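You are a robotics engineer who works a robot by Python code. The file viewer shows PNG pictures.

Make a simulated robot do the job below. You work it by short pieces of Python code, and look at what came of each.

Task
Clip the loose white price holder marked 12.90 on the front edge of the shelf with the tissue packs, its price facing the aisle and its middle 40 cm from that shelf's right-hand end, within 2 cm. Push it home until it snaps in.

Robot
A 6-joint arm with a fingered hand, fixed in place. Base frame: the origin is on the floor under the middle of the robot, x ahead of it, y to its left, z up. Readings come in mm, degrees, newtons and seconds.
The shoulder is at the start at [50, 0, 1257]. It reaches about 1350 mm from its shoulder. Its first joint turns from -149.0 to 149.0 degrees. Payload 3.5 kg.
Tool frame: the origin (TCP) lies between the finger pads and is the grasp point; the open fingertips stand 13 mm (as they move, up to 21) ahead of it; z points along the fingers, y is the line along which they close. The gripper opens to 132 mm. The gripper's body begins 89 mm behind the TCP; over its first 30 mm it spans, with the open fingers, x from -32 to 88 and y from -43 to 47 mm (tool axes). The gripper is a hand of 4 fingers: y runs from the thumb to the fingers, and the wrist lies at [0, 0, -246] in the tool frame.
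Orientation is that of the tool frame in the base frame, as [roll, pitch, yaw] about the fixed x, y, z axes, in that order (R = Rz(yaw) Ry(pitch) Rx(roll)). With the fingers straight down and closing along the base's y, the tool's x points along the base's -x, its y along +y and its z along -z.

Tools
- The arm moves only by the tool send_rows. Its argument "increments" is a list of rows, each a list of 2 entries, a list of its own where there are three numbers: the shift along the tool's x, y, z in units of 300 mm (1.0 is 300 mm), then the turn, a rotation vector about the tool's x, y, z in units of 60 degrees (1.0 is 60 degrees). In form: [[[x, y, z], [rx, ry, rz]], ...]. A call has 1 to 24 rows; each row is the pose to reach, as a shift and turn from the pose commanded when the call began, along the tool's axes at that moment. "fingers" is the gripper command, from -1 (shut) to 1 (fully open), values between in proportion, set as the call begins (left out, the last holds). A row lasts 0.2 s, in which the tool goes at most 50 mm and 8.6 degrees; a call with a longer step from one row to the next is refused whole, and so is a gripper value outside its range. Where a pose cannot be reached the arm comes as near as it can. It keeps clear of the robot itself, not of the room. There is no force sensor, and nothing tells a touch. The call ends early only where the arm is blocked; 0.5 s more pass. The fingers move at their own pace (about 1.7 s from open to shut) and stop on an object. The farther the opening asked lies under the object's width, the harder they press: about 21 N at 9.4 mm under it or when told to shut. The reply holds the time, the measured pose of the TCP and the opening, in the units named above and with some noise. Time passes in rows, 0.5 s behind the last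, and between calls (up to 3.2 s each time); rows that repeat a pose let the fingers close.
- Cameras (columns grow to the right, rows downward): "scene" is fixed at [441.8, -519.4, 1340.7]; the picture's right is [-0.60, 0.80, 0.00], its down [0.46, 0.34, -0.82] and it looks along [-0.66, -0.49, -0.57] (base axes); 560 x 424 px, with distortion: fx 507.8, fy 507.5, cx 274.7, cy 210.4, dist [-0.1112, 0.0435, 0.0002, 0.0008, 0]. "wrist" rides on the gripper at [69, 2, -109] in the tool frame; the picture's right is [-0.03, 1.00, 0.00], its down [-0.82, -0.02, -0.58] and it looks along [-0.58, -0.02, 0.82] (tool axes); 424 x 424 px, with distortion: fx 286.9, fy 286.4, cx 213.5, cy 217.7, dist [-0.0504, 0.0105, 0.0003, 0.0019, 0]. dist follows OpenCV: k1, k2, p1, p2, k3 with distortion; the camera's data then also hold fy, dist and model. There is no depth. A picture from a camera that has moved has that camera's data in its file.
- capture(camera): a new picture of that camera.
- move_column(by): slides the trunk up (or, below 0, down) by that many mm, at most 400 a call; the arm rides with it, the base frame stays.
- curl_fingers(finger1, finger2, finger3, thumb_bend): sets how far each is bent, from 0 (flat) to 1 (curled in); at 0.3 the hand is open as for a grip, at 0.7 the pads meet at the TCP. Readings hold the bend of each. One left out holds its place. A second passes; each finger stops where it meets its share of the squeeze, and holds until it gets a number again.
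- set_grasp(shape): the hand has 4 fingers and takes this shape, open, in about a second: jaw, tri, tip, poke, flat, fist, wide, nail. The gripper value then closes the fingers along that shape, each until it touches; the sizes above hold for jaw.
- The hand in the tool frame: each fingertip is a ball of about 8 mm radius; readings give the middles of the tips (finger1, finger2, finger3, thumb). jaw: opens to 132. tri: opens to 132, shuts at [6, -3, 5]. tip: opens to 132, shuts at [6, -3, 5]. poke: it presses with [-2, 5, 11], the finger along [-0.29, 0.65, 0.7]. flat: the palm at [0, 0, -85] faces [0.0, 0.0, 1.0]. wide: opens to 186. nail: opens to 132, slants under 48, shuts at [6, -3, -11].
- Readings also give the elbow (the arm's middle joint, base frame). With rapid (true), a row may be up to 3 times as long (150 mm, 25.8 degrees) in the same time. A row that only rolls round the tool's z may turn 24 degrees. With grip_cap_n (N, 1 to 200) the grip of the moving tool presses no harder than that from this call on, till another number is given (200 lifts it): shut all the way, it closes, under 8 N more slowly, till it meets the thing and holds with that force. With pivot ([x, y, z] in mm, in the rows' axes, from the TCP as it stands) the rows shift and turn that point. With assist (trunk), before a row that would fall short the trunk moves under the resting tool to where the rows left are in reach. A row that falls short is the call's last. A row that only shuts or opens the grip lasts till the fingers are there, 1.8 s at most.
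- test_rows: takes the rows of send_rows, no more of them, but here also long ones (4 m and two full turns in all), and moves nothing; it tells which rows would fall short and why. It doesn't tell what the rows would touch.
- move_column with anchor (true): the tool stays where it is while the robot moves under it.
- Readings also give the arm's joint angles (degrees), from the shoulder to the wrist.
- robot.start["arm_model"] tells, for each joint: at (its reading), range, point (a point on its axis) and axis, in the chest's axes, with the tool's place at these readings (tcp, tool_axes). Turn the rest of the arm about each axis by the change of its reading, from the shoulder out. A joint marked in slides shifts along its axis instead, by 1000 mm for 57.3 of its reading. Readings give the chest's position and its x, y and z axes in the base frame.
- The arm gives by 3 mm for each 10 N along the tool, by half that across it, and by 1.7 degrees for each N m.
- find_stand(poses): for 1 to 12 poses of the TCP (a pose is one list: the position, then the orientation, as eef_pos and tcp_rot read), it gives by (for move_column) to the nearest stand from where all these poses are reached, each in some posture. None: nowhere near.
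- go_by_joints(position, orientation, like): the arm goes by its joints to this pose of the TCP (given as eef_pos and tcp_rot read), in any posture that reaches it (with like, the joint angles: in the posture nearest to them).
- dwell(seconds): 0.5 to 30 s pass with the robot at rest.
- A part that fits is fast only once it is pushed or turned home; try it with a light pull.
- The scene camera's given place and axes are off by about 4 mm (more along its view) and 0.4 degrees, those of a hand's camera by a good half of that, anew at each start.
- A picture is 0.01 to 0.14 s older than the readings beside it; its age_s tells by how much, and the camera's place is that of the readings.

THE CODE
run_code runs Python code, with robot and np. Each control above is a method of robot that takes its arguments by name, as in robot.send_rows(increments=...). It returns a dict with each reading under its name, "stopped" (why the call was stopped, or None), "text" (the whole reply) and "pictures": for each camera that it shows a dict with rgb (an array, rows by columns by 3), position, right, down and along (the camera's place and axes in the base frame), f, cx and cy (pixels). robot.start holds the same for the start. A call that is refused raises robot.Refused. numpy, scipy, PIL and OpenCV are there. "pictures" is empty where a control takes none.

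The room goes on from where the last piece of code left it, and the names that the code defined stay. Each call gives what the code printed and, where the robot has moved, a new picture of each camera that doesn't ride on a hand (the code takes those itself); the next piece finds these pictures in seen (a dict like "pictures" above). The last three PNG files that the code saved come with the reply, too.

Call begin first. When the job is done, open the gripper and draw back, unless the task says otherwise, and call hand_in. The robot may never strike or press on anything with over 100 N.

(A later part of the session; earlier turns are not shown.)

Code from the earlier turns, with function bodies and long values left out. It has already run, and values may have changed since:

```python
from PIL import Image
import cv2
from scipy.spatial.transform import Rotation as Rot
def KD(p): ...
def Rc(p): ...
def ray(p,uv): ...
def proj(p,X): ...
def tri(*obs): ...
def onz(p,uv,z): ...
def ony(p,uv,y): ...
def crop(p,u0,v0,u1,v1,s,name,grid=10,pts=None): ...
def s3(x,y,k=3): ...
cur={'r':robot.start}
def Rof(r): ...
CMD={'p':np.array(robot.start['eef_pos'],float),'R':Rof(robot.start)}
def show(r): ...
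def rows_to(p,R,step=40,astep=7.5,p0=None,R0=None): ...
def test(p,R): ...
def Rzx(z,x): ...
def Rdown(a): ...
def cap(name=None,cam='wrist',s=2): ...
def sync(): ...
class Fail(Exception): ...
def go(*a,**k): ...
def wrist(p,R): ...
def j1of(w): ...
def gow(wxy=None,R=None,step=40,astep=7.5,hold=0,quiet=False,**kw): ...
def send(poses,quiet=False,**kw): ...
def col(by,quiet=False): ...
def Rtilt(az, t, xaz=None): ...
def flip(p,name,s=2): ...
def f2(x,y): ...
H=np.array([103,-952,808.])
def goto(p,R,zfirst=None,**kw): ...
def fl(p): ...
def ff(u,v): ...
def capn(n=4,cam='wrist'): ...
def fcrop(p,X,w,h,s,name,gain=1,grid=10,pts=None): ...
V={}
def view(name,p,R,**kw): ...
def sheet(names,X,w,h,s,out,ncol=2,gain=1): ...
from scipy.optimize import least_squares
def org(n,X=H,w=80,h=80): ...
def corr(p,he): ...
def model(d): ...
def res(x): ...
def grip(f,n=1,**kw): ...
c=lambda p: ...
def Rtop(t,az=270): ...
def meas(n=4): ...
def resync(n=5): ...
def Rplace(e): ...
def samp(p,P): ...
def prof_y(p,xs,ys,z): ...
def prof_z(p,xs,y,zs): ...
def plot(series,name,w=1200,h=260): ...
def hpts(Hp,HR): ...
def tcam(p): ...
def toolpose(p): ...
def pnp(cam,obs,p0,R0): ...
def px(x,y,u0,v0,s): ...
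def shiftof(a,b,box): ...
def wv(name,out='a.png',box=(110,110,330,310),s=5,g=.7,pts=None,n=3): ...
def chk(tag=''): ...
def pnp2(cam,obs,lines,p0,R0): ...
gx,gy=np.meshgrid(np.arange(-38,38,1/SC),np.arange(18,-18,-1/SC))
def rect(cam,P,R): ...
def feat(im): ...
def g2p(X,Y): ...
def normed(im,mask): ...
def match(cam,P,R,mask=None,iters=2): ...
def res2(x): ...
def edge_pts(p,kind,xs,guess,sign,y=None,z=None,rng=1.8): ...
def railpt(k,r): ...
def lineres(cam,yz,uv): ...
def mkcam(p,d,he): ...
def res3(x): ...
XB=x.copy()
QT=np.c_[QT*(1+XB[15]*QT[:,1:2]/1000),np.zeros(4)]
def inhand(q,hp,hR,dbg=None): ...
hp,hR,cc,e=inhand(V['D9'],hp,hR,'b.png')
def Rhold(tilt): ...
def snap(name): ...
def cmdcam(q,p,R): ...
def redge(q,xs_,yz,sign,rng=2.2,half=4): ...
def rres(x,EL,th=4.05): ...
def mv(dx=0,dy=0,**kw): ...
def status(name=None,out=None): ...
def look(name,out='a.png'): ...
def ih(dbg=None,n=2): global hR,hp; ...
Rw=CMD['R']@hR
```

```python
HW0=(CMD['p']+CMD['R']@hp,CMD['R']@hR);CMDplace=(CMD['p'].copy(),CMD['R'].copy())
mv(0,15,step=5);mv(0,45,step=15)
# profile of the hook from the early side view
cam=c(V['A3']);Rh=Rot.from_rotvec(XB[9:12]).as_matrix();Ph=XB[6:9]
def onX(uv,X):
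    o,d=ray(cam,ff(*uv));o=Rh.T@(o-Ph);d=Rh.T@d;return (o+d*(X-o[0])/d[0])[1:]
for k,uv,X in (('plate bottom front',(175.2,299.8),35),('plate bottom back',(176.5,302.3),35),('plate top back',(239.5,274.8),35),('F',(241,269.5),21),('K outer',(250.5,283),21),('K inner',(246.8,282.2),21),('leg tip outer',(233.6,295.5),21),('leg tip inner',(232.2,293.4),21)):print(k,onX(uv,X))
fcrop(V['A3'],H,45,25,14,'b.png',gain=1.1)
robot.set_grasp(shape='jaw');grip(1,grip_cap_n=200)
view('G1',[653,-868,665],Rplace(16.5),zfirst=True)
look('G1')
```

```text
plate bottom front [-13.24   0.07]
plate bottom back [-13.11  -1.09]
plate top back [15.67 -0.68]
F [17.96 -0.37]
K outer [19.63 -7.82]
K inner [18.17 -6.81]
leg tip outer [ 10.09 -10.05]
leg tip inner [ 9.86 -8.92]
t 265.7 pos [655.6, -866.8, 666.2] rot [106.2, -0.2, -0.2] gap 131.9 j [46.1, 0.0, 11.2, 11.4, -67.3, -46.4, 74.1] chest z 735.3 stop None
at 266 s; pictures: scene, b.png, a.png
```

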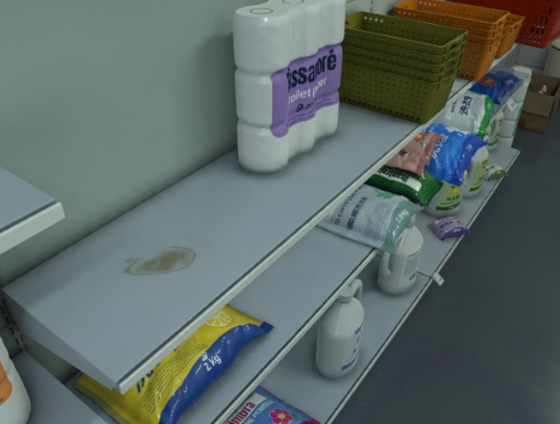

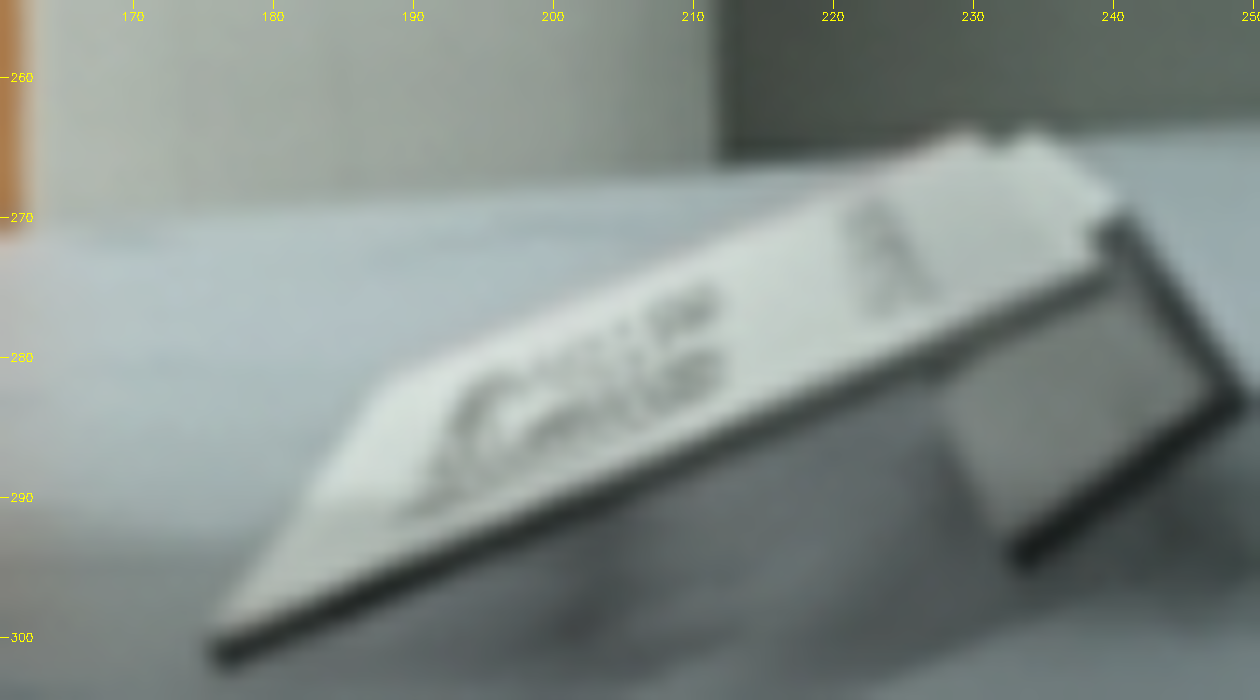

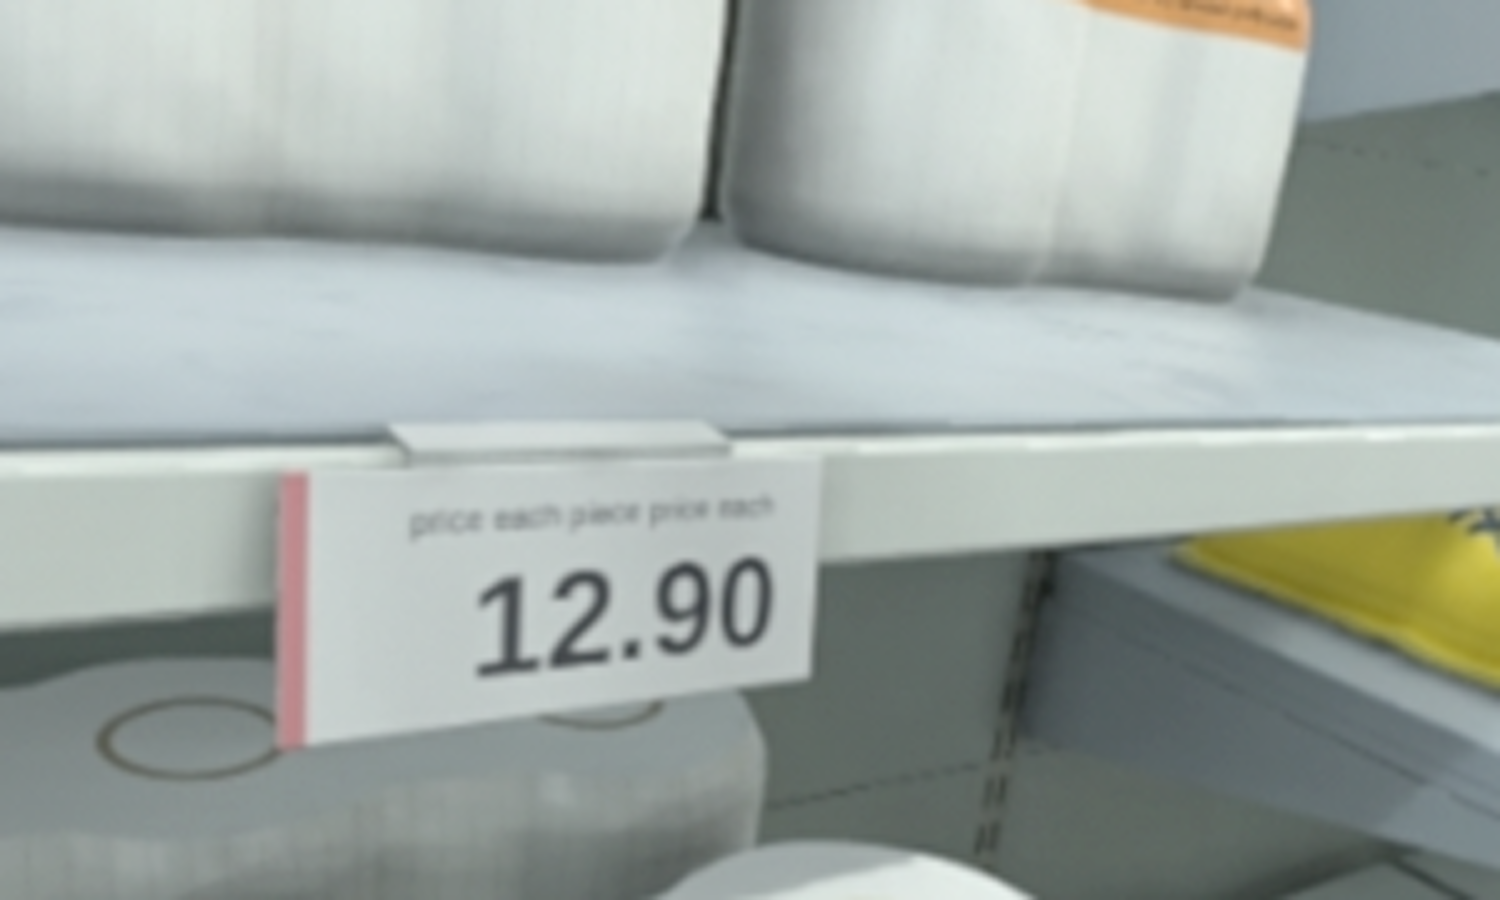

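```python
pG=CMD['p'].copy()
mv(0,80);col(210,quiet=True);col(210,quiet=True)
view('G2',[952,-862,1085],Rplace(16.5),zfirst=True)
look('G2','b.png')
```

```text
t 274.5 pos [953.2, -864.9, 1087.0] rot [106.2, -0.2, -0.2] gap 131.9 j [34.7, 0.0, 17.7, 17.8, -70.6, -57.0, 79.3] chest z 1155.3 stop None
at 275 s; pictures: scene, b.png
```

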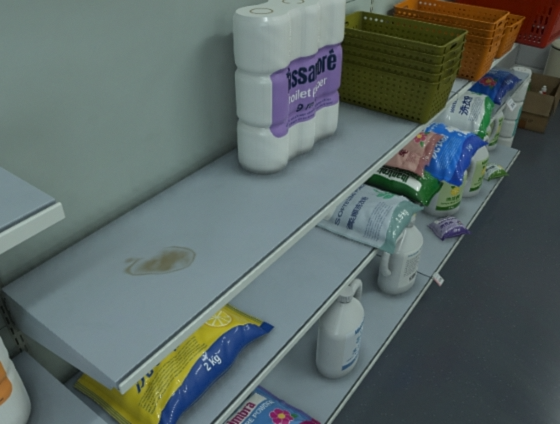

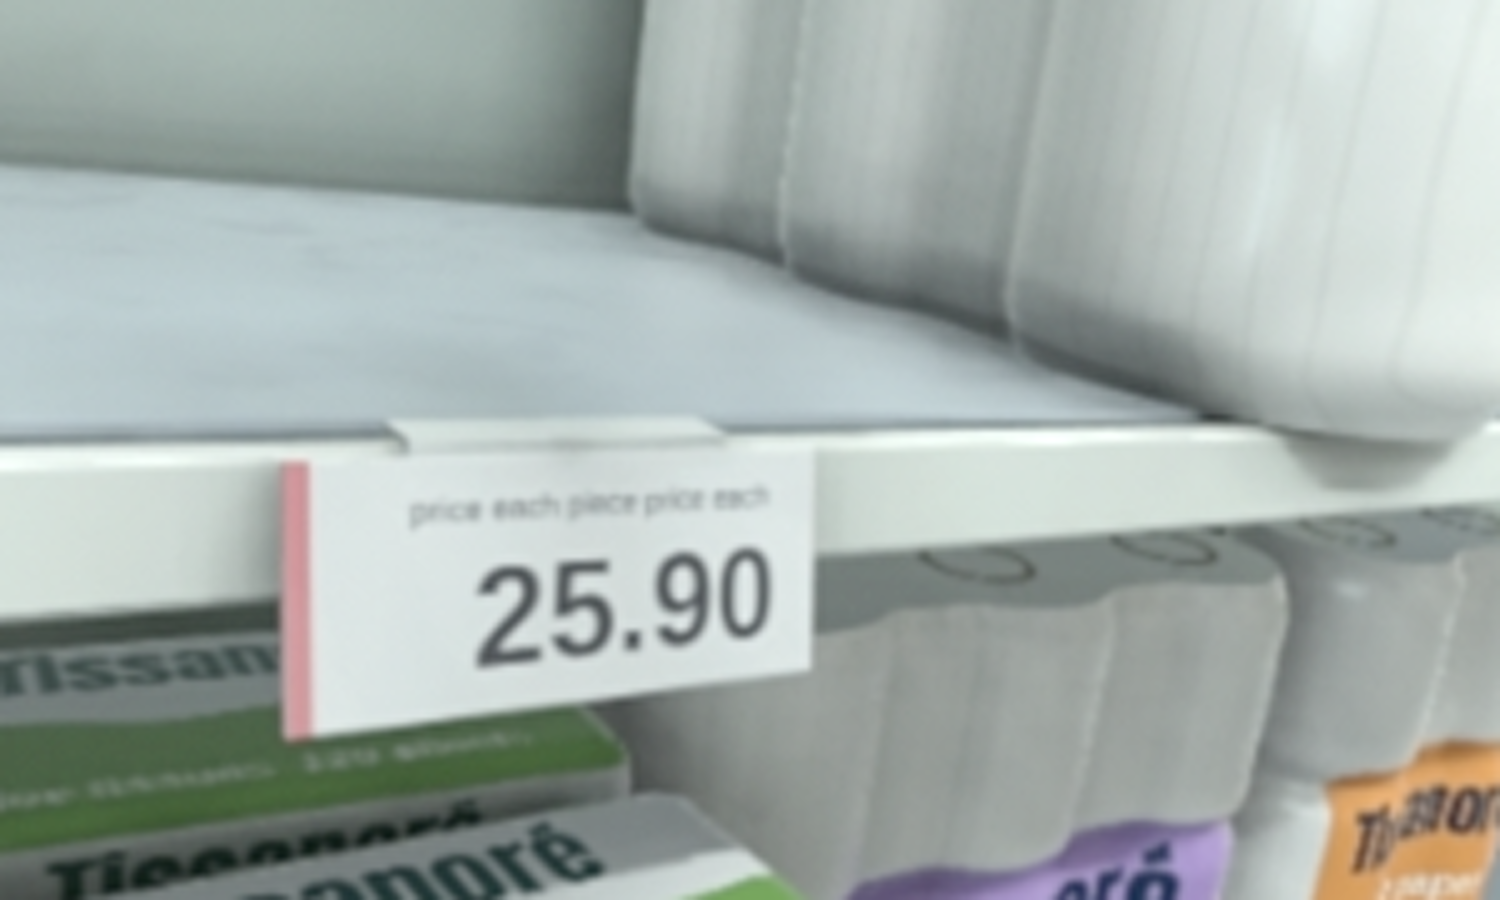

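```python
def lk(x,y):  # coords in a look() picture -> pixel
    return (130+(900-y-.5)/5-.5+0,60+(x+.5)/5-.5)
def holder_world(q,P,R,mask=None):
    cam=c(q);o=cam['position']
    uv,cc,im=match(cam,o+(P-o)/1.033,R,mask=mask,iters=3)
    def r(x): return (proj(cam,P+x[:3]+QT@(Rot.from_rotvec(x[3:]).as_matrix()@R).T)-uv).ravel()
    s=least_squares(r,np.zeros(6));return P+s.x[:3],Rot.from_rotvec(s.x[3:]).as_matrix()@R,cc
def report(q,P,R,ztop):
    cam=c(q);x0=P[0]
    xs_=[x0+48,x0+58,x0+68,x0-60,x0-75]
    zb=np.array([ony(cam,uv,-909.3)[2] for uv in redge(q,xs_,(-909.3,ztop),-1,half=3,rng=3)])
    zt=np.median(zb)
    top=P+R@[0,15,0]
    # slide along the line of sight so that the plate top lies at y=-903.3: compares heights alone
    o=cam['position'];t2=o+(top-o)*(-903.3-o[1])/(top[1]-o[1])
    print('centre',P,'lean',np.degrees(np.arcsin(-R[1,1])).round(1),'roll/yaw',np.degrees(np.arcsin([R[2,0],R[1,0]])),'plate top y,dz',round(top[1],1),round(top[2]-zt,2),round(t2[2]-zt,2),'rail',zb)
for n,ob,zt,P0,mk in (('G1',dict(TL=(280,472),TR=(823,457),BR=(811,678),BL=(277,750)),657.6,[653,-901,641],None),('G2',dict(TL=(281,461),TR=(815,450),BR=(812,669),BL=(284,742)),1077.6,[952,-901,1061],~((gx>-16)&(gx<7)&(gy<4)))):
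    P,R,e=pnp(c(V[n]),{k:lk(*v) for k,v in ob.items()},np.array(P0,float),Rhold(10))
    print(n,e);report(V[n],P,R,zt)
    P,R,cc=holder_world(V[n],P,R,mk);print(cc);report(V[n],P,R,zt)
    if n=='G1':HW1=(P,R)
```

```text
G1 0.21595728430410005
centre [ 652.78 -903.62  641.05] lean 7.4 roll/yaw [0.5  1.47] plate top y,dz -905.6 -1.73 -1.06 rail [657.66 657.71 657.68 657.57 657.49]
0.9946278510134027
centre [ 652.6  -902.12  641.78] lean 7.8 roll/yaw [-0.03 -0.03] plate top y,dz -904.2 -1.02 -0.76 rail [657.66 657.71 657.68 657.57 657.49]
G2 0.3005950879443427
centre [ 949.69 -901.24 1062.89] lean 11.6 roll/yaw [0.41 0.9 ] plate top y,dz -904.3 -0.86 -0.58 rail [1078.41 1078.41 1078.44 1078.62 1078.52]
0.992694946845931
centre [ 949.44 -899.86 1063.64] lean 12.1 roll/yaw [-0.02 -0.49] plate top y,dz -903.0 -0.14 -0.23 rail [1078.41 1078.4  1078.45 1078.62 1078.52]
at 275 s; pictures: none, as the robot has not moved
```

```python
mv(0,70);gow([700,-550],quiet=True)
RP=Rplace(12)
gow([650.5,-570],RP,quiet=True)
r=grip(-0.2,n=3);r=robot.dwell(seconds=.5);print(r['finger_gap'],r['fingertips'])
up=np.mean(r['fingertips'][:2],0);up[0]=0
# upper balls 10 mm above their touch height
pT=np.array([650.5,-908.3,654.7+1.5+8+10])-RP@up;print(pT)
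dz=pT[2]-CMD['p'][2];col(dz/2,quiet=True);col(dz/2,quiet=True)
gow(wrist(pT+[0,35,0],RP),RP,step=15)
def ihw(P,R):
    global hp,hR
    tp,tR=toolpose(capn(1));hp,hR=tR.T@(P-tp),tR.T@R
ihw(*HW1);status('H0','a.png')
```

```text
53.1 [[17.7, 33.4, 5.4], [-17.9, 33.5, 5.7], [-17.7, -34.7, 4.7], [17.3, -33.8, 5.1]]
[ 650.5  -895.92  642.63]
t 289.7 pos [653.3, -860.4, 644.1] rot [101.5, -0.2, -0.2] gap 53.1 j [45.8, 0.0, 11.0, 11.1, -73.7, -45.6, 78.6] chest z 695.2 stop None
   err [2.8  0.52 1.47] 0.57
in hand [-0.08  5.3  40.42] tilt -3.81 roll [0.17 0.23] cc 0.995 0.03 gap 53.1
   cmd [ 650.5  -860.92  642.63] read off [2.22 1.31 1.96] rail dz [-0.1 -0.2  0.1 -0.   0.1] [0.3 0.2 0.2 0.5 0.4] leg tip [ 650.49 -913.01  646.67]
at 290 s; pictures: scene, a.png
```

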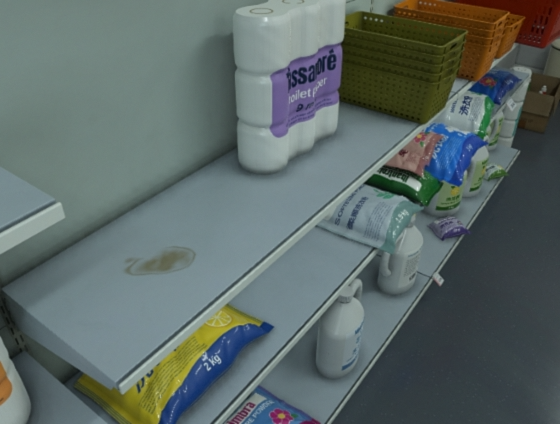

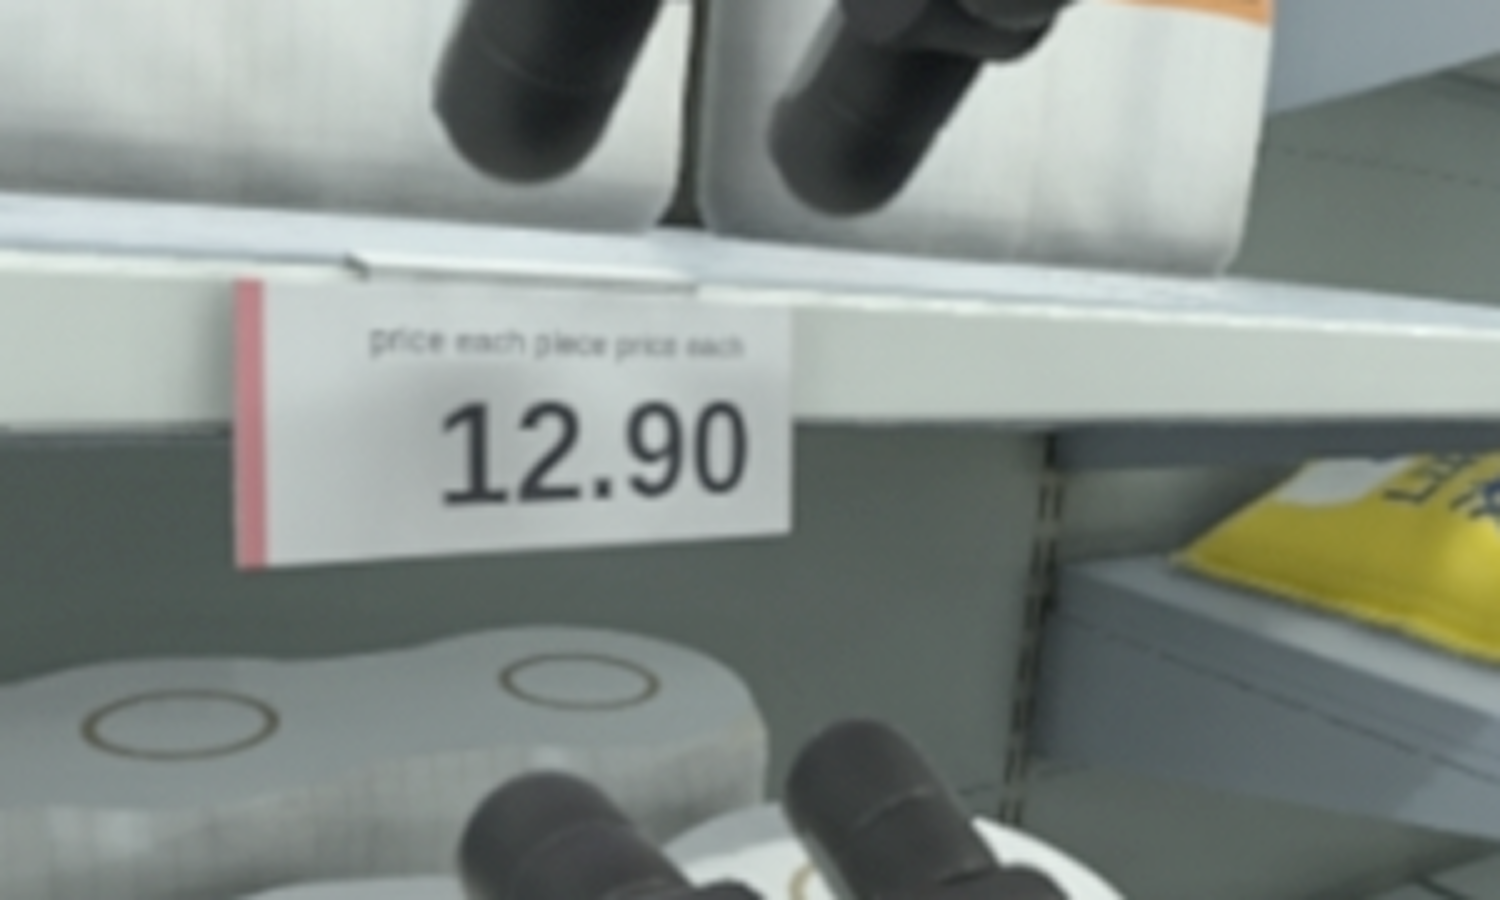

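```python
HWc=[HW1[0].copy(),HW1[1].copy()]
def st2(name=None,out='a.png'):
    global hp,hR
    q=capn(3);tp,tR=toolpose(q);hp,hR=tR.T@(HWc[0]-tp),tR.T@HWc[1];best=None
    for dy in (0,-1.2,1.2,-2.4,2.4,3.6,-3.6):
        try:
            a=inhand(q,hp+[0,dy,0],hR)
            if best is None or a[2]>best[2]:best=a
            if a[2]>.975:break
        except Exception as e: pass
    hp,hR,cc,e=best;P,R=tp+tR@hp,tR@hR;HWc[:]=[P,R];cam=c(q)
    zb=np.array([ony(cam,uv,-909.3)[2] for uv in redge(q,[700,710,720,590,575],(-909.3,657.6),-1,half=3,rng=2.5)])
    zf=np.array([ony(cam,uv,-905.2)[2] for uv in redge(q,[700,710,720,590,575],(-905.2,640.8),1,half=3,rng=2.5)])
    top=P+R@[0,15,0];tips=np.array(cur['r']['fingertips'])
    print('cmdz %.1f off'%CMD['p'][2],tp-CMD['p'],'| x %.1f topy %.1f top-BT %.2f top-FB %.2f lean %.1f roll %.1f cc %.3f'%(P[0],top[1],top[2]-np.nanmedian(zb),top[2]-np.nanmedian(zf),np.degrees(np.arcsin(-R[1,1])),np.degrees(np.arcsin(R[2,0])),cc),'| tips y',tips[:,1],'up',(tp+tips[:2]@tR.T)[:,1:].ravel())
    if name:V[name]=q
    im=np.clip((q['rgb']/255.)**.75*290,0,255).astype(np.uint8)[60:360,130:330]
    Image.fromarray(np.rot90(cv2.resize(im,None,fx=5,fy=5,interpolation=cv2.INTER_CUBIC))).save(out)
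mv(0,-30,step=8);mv(0,-5,step=3,hold=1);st2()
for dz in (-7,-2,-2,-2,-2,-2):
    col(dz,quiet=True);st2('H1')
```

```text
cmdz 642.6 off [1.29 1.17 3.4 ] | x 652.0 topy -903.0 top-BT -0.69 top-FB 16.01 lean 7.7 roll 0.0 cc 0.992 | tips y [ 33.4  33.5 -34.7 -33.8] up [-906.8   677.69 -907.    677.67]
cmdz 635.6 off [1.48 0.49 2.09] | x 652.3 topy -903.5 top-BT -2.90 top-FB 15.97 lean 8.0 roll -0.0 cc 0.991 | tips y [ 33.4  33.5 -34.7 -33.8] up [-907.49  669.39 -907.75  669.33]
cmdz 633.6 off [ 2.54 -0.26  3.69] | x 653.4 topy -904.0 top-BT -0.72 top-FB 16.21 lean 12.0 roll -0.0 cc 0.988 | tips y [ 33.4  33.5 -34.7 -33.8] up [-908.26  669.02 -908.43  668.93]
cmdz 631.6 off [2.62 0.81 2.33] | x 653.5 topy -903.1 top-BT -1.10 top-FB 16.34 lean 12.2 roll -0.2 cc 0.988 | tips y [ 34.7  35.2 -34.7 -33.8] up [-907.46  666.95 -907.52  667.26]
cmdz 629.6 off [ 2.41 -0.2   3.1 ] | x 653.3 topy -904.2 top-BT -1.11 top-FB 16.18 lean 12.1 roll 0.0 cc 0.988 | tips y [ 36.2  36.3 -34.7 -34.9] up [-908.71  667.17 -908.77  667.15]
cmdz 627.6 off [ 2.04 -0.09  5.53] | x 653.0 topy -904.3 top-BT -0.95 top-FB 16.34 lean 11.9 roll 0.1 cc 0.989 | tips y [ 36.6  36.8 -34.7 -34.9] up [-908.04  668.09 -907.83  668.32]
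cmdz 625.6 off [2.96 0.7  5.99] | x 654.1 topy -904.0 top-BT -1.00 top-FB 16.29 lean 12.1 roll 0.0 cc 0.989 | tips y [ 36.6  37.7 -34.7 -34.9] up [-907.18  666.56 -908.56  667.42]
at 297 s; pictures: scene, a.png
```

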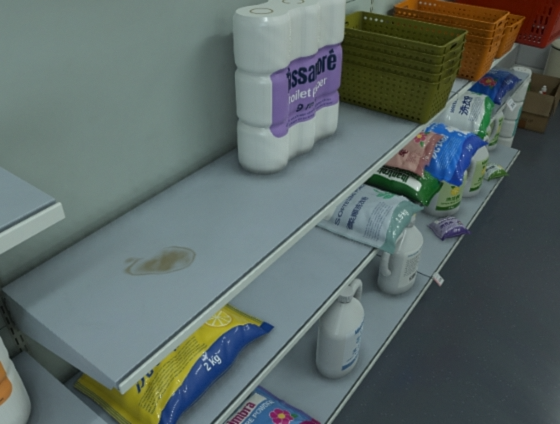

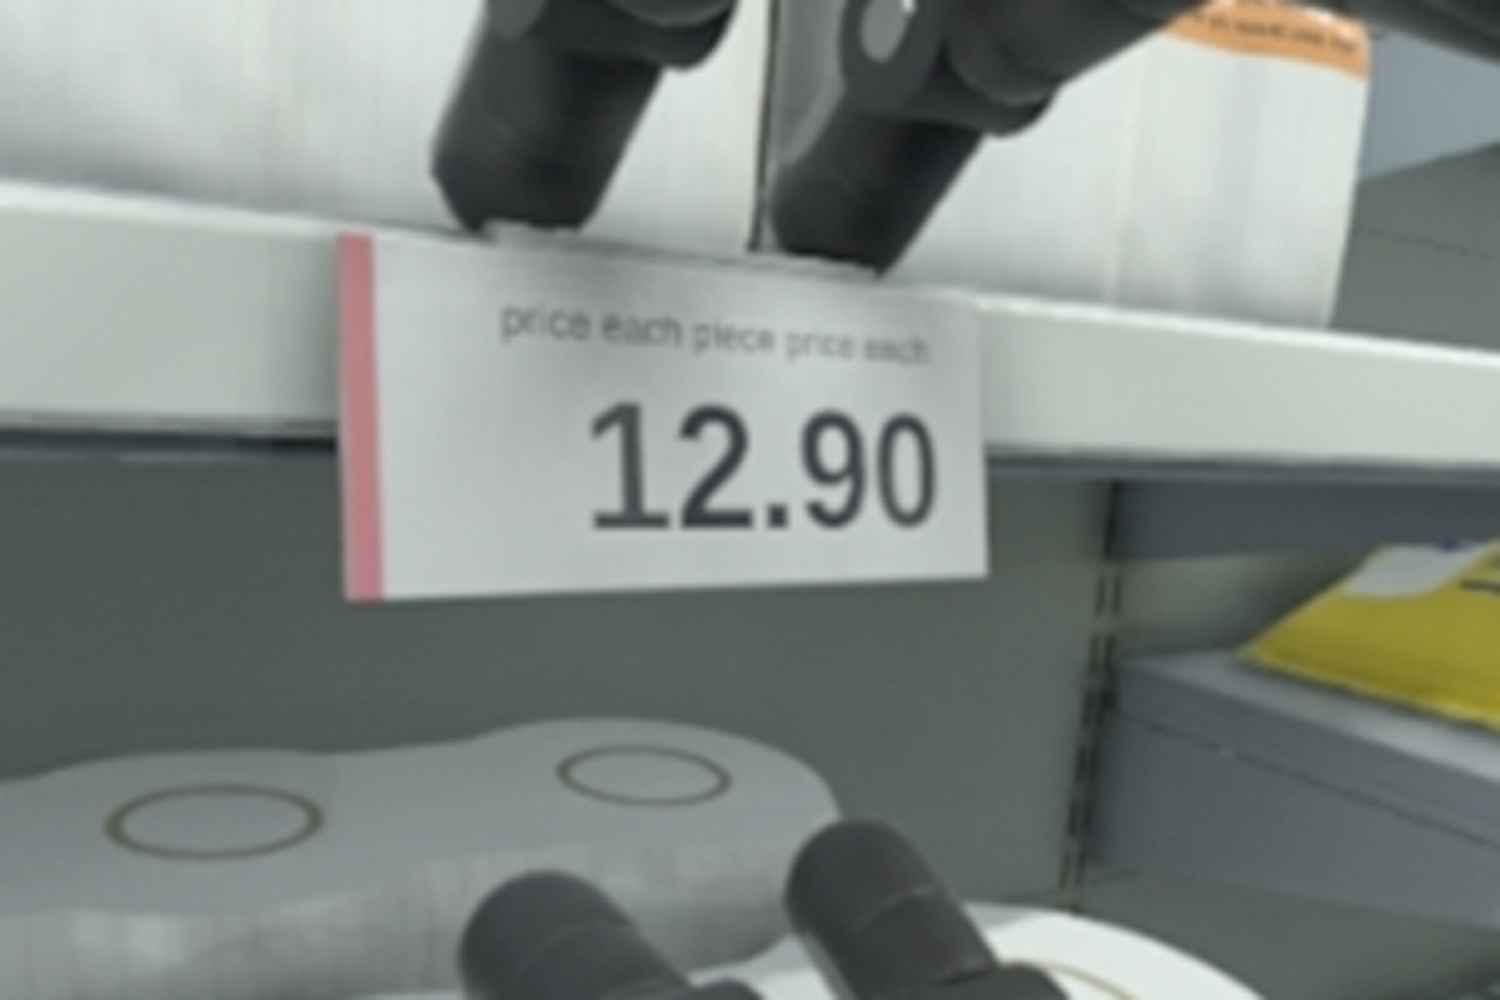

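```python
for dz in (-2.5,-2.5):
    col(dz,quiet=True);st2('H2','b.png')
robot.dwell(seconds=1.0)
for dz in (8,6,6):
    col(dz,quiet=True);st2('H3')
robot.dwell(seconds=2.0);st2('H3')
```

```text
cmdz 623.1 off [1.93 1.37 7.13] | x 652.8 topy -903.3 top-BT -1.05 top-FB 16.31 lean 12.0 roll 0.0 cc 0.990 | tips y [ 38.5  38.2 -34.7 -34.9] up [-906.3   667.2  -906.81  666.78]
cmdz 620.6 off [0.81 0.83 9.36] | x 651.7 topy -904.0 top-BT -0.97 top-FB 16.31 lean 12.0 roll -0.1 cc 0.989 | tips y [ 38.6  38.2 -34.7 -34.9] up [-907.78  666.86 -907.22  666.57]
cmdz 628.6 off [ 0.76 -0.34  7.43] | x 651.9 topy -903.6 top-BT -0.98 top-FB 16.14 lean 12.0 roll -0.0 cc 0.988 | tips y [ 30.6  30.6 -34.7 -34.9] up [-907.22  665.09 -907.32  665.15]
cmdz 634.6 off [ 2.35 -0.3   4.22] | x 653.5 topy -902.5 top-BT -2.76 top-FB 16.18 lean 11.9 roll -0.1 cc 0.987 | tips y [ 26.9  28.6 -34.7 -34.9] up [-904.91  664.57 -905.9   666.08]
cmdz 640.6 off [2.29 0.25 2.79] | x 653.3 topy -902.5 top-BT -0.62 top-FB 16.09 lean 11.8 roll -0.0 cc 0.987 | tips y [ 25.8  25.9 -34.7 -34.9] up [-904.26  668.06 -905.3   667.86]
Traceback (most recent call last):
  File "code59", line 7, in <module>
    robot.dwell(seconds=2.0);st2('H3')
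                             ~~~^^^^^^
  File "code58", line 12, in st2
    hp,hR,cc,e=best;P,R=tp+tR@hp,tR@hR;HWc[:]=[P,R];cam=c(q)
    ^^^^^^^^^^
TypeError: cannot unpack non-iterable NoneType object
at 304 s; pictures: scene, b.png, a.png
```

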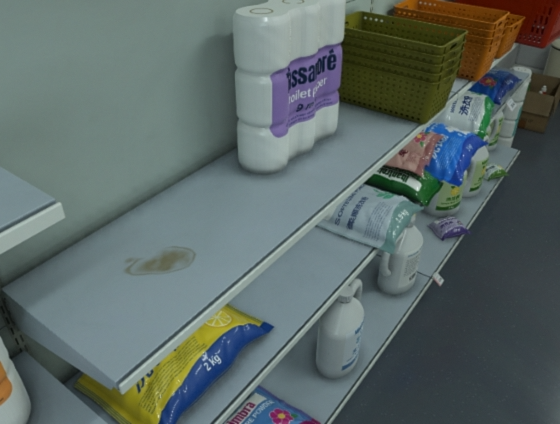

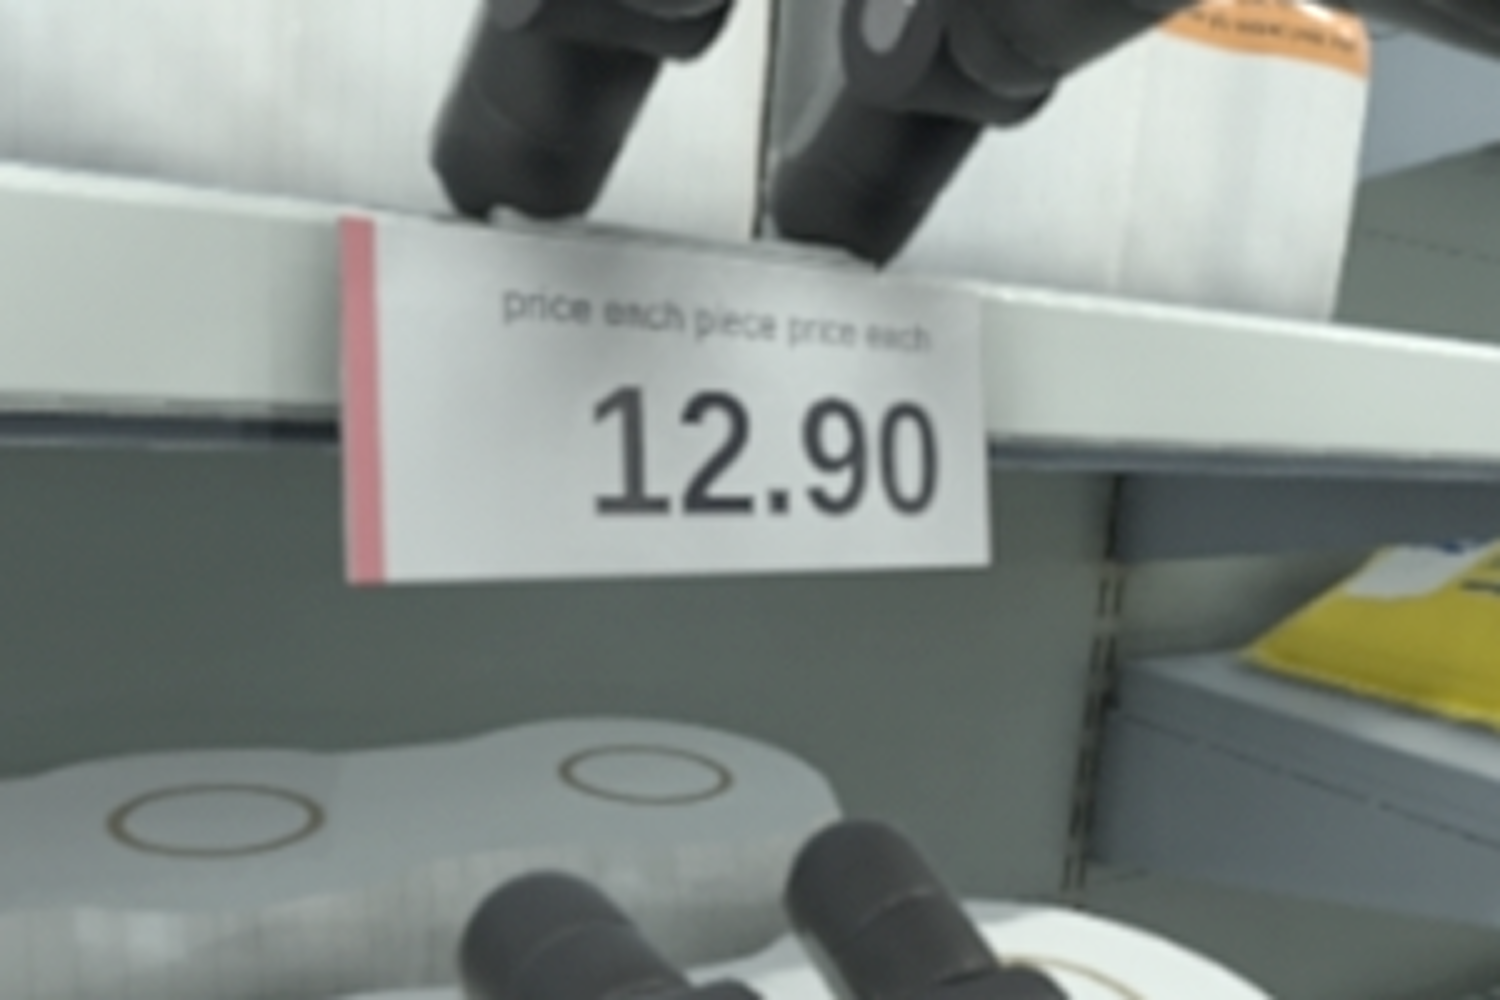

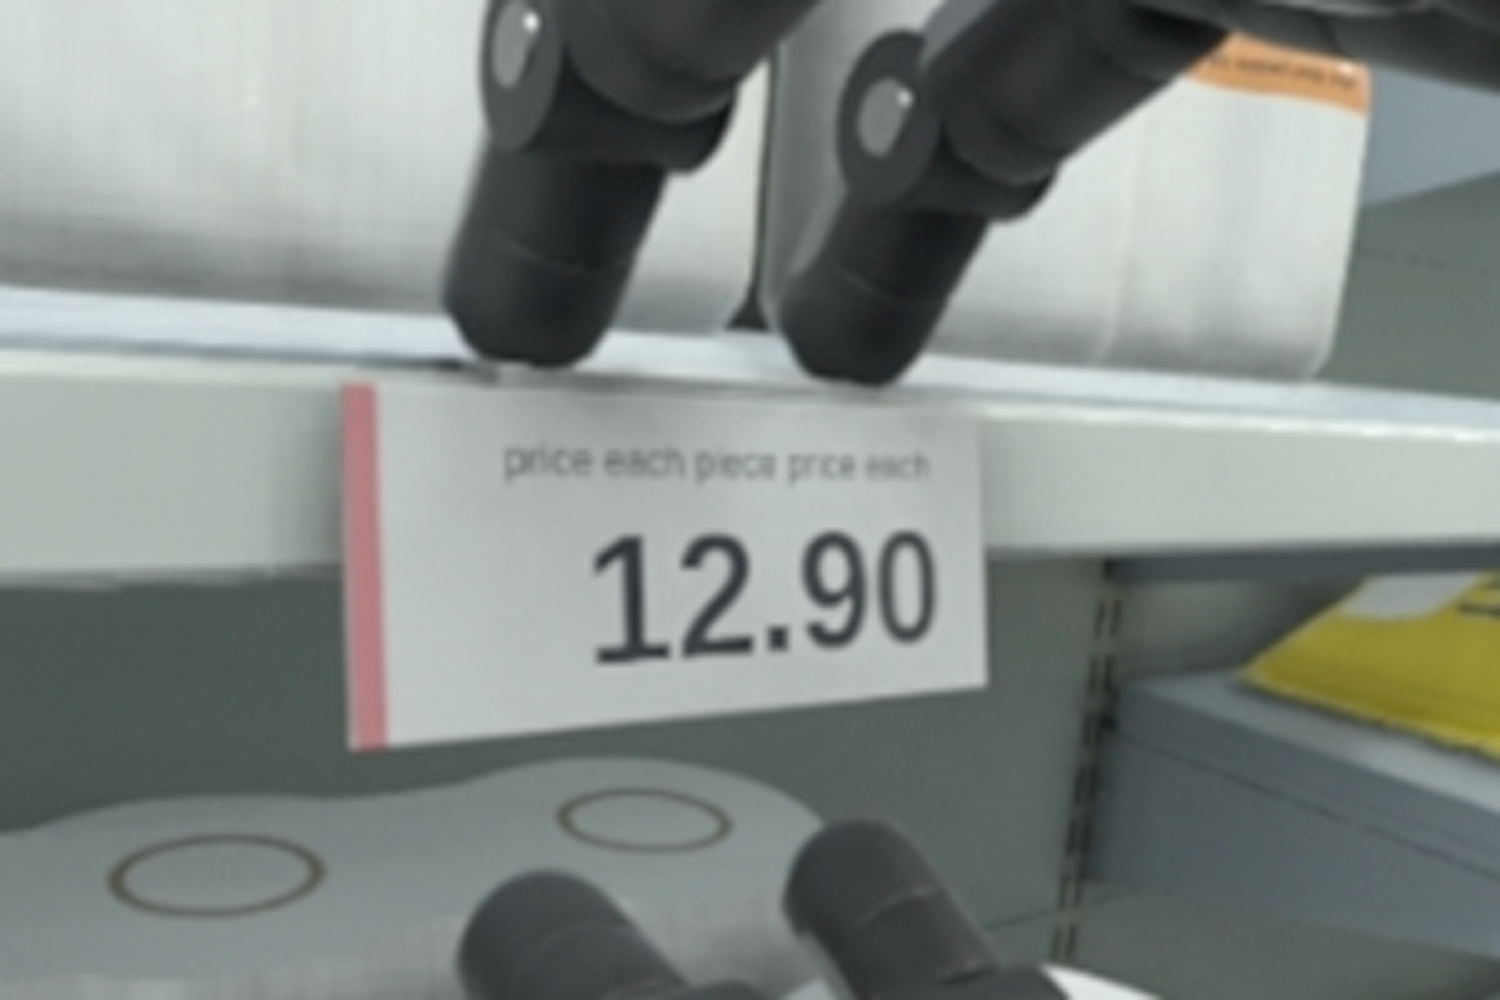

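```python
r=robot.dwell(seconds=.5);cur['r']=r;print(r['text'])
q=look('H4');Image.fromarray(np.rot90(q['rgb'])).resize((848,848),Image.BICUBIC).save('b.png')
```

```text
t: 304.5
eef_pos: [651.5, -894.5, 640.7]
tcp_rot: [101.4, -0.2, -0.2]
finger_gap: 53.0
shape: jaw
bend: [0.54, 0.54, 0.54, 0.54]
fingertips: [[18.2, 33.8, 5.4], [-17.4, 33.9, 5.0], [-17.7, -34.7, 4.7], [17.6, -34.9, 5.0]]
joint angles: [47.4, 0.0, 11.7, 11.8, -73.4, -44.0, 78.1]
elbow: [584.0, -578.8, 691.2]
trunk travel left (down, up): [-357.0, 613.0]
chest position: [0.6, -0.0, 691.3]
chest axes: [[1.0, 0.0, 0.0], [0.0, 1.0, 0.0], [0.0, 0.0, 1.0]]
at 305 s; pictures: scene, a.png, b.png
```

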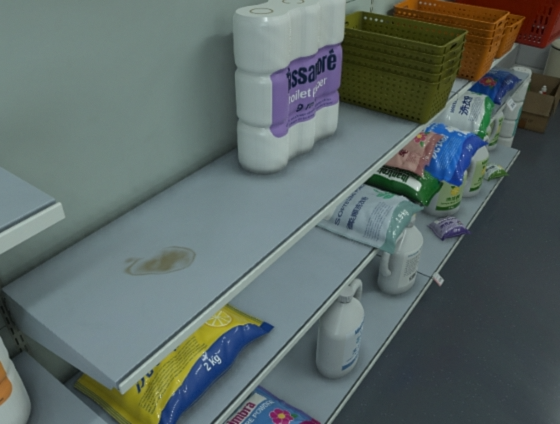

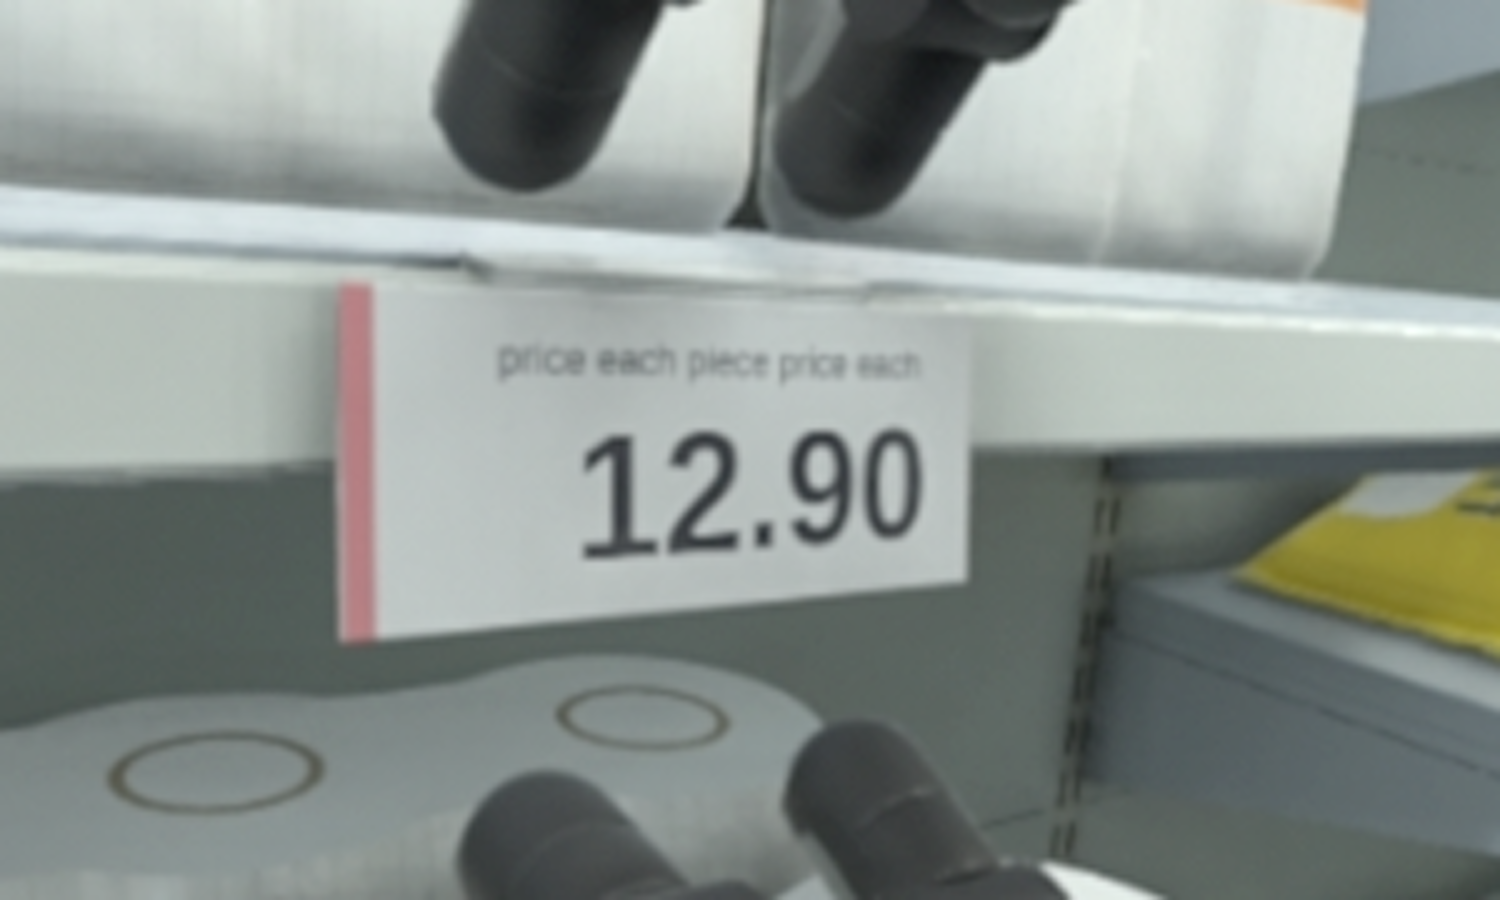

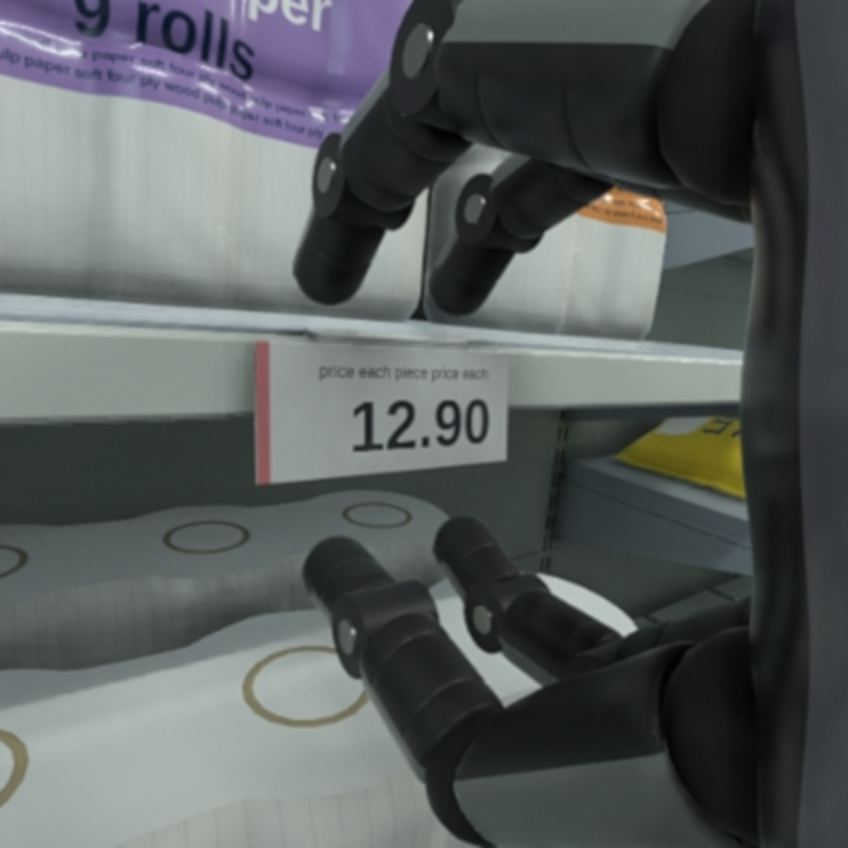

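```python
def reseed(q,ob):
    P,R,e=pnp(c(q),{k:lk(*v) for k,v in ob.items()},HWc[0],HWc[1]);HWc[:]=[P,R]
reseed(V['H4'],dict(TL=(339,283),TR=(971,318),BR=(968,581),BL=(339,643)))
st2('H5');print(HWc[0],np.degrees(np.arcsin(HWc[1][1,0])))
```

```text
cmdz 640.6 off [2.87 0.73 1.85] | x 653.7 topy -903.3 top-BT -0.84 top-FB 15.76 lean 7.8 roll 0.0 cc 0.992 | tips y [ 33.8  33.9 -34.7 -34.9] up [-907.24  674.59 -906.74  674.68]
[ 653.66 -901.29  642.18] 0.01683201151941679
at 305 s; pictures: a.png
```

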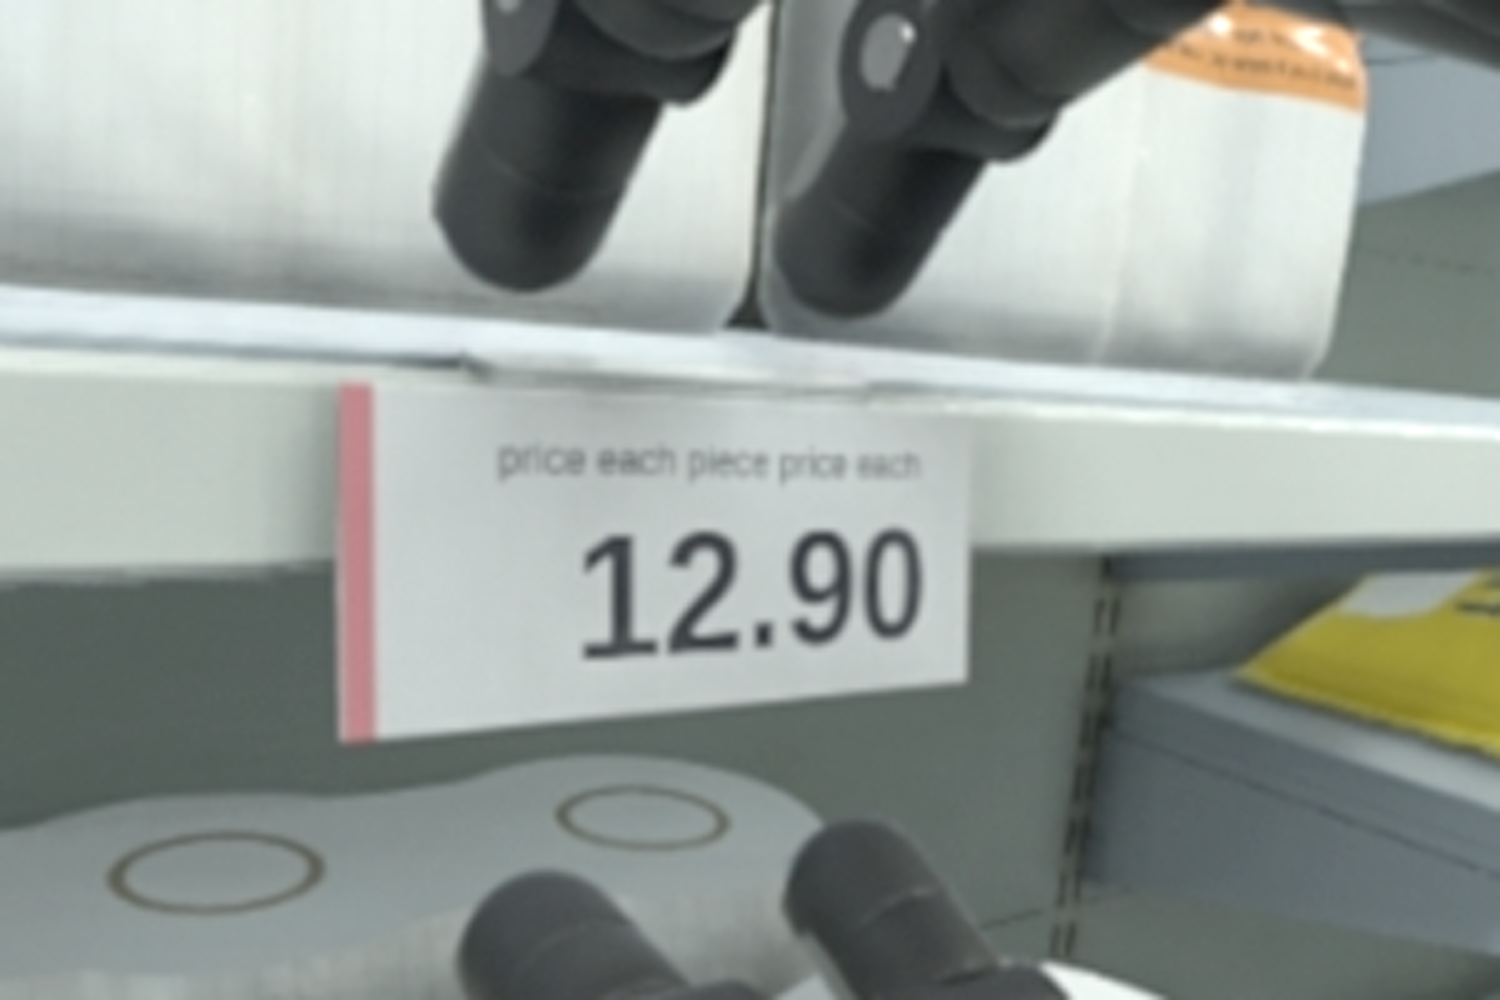

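```python
mv(0,25,step=8)
grip(-0.42,n=3);r=robot.dwell(seconds=1.5);cur['r']=r;print(r['finger_gap'],r['fingertips'])
lo=np.mean(r['fingertips'][2:],0);lo[0]=0
edge=HWc[0]+HWc[1]@[0,-15,-.6];print('edge',edge)
pT=np.array([653.5,edge[1]+.7,edge[2]-8-2.5])-RP@lo-[2.3,0.6,2.6];print(pT,CMD['p'])
col(pT[2]-CMD['p'][2],quiet=True)
mv(0,pT[1]-CMD['p'][1]+8,step=6);st2()
mv(0,-8,step=2,hold=1);st2('I0')
```

```text
37.4 [[18.3, 27.1, 5.3], [-17.5, 26.7, 5.2], [-18.3, -25.5, 6.3], [17.4, -27.2, 5.5]]
edge [ 653.65 -899.84  627.24]
[ 651.2  -899.45  641.14] [ 650.5  -870.92  640.63]
cmdz 641.1 off [2.55 2.1  2.82] | x 652.7 topy -902.8 top-BT -0.76 top-FB 15.93 lean 7.7 roll 0.0 cc 0.991 | tips y [ 27.1  26.7 -25.5 -27.2] up [-900.12  669.48 -899.74  669.02]
Traceback (most recent call last):
  File "code62", line 9, in <module>
    mv(0,-8,step=2,hold=1);st2('I0')
                           ~~~^^^^^^
  File "code58", line 12, in st2
    hp,hR,cc,e=best;P,R=tp+tR@hp,tR@hR;HWc[:]=[P,R];cam=c(q)
    ^^^^^^^^^^
TypeError: cannot unpack non-iterable NoneType object
at 312 s; pictures: scene, a.png
```

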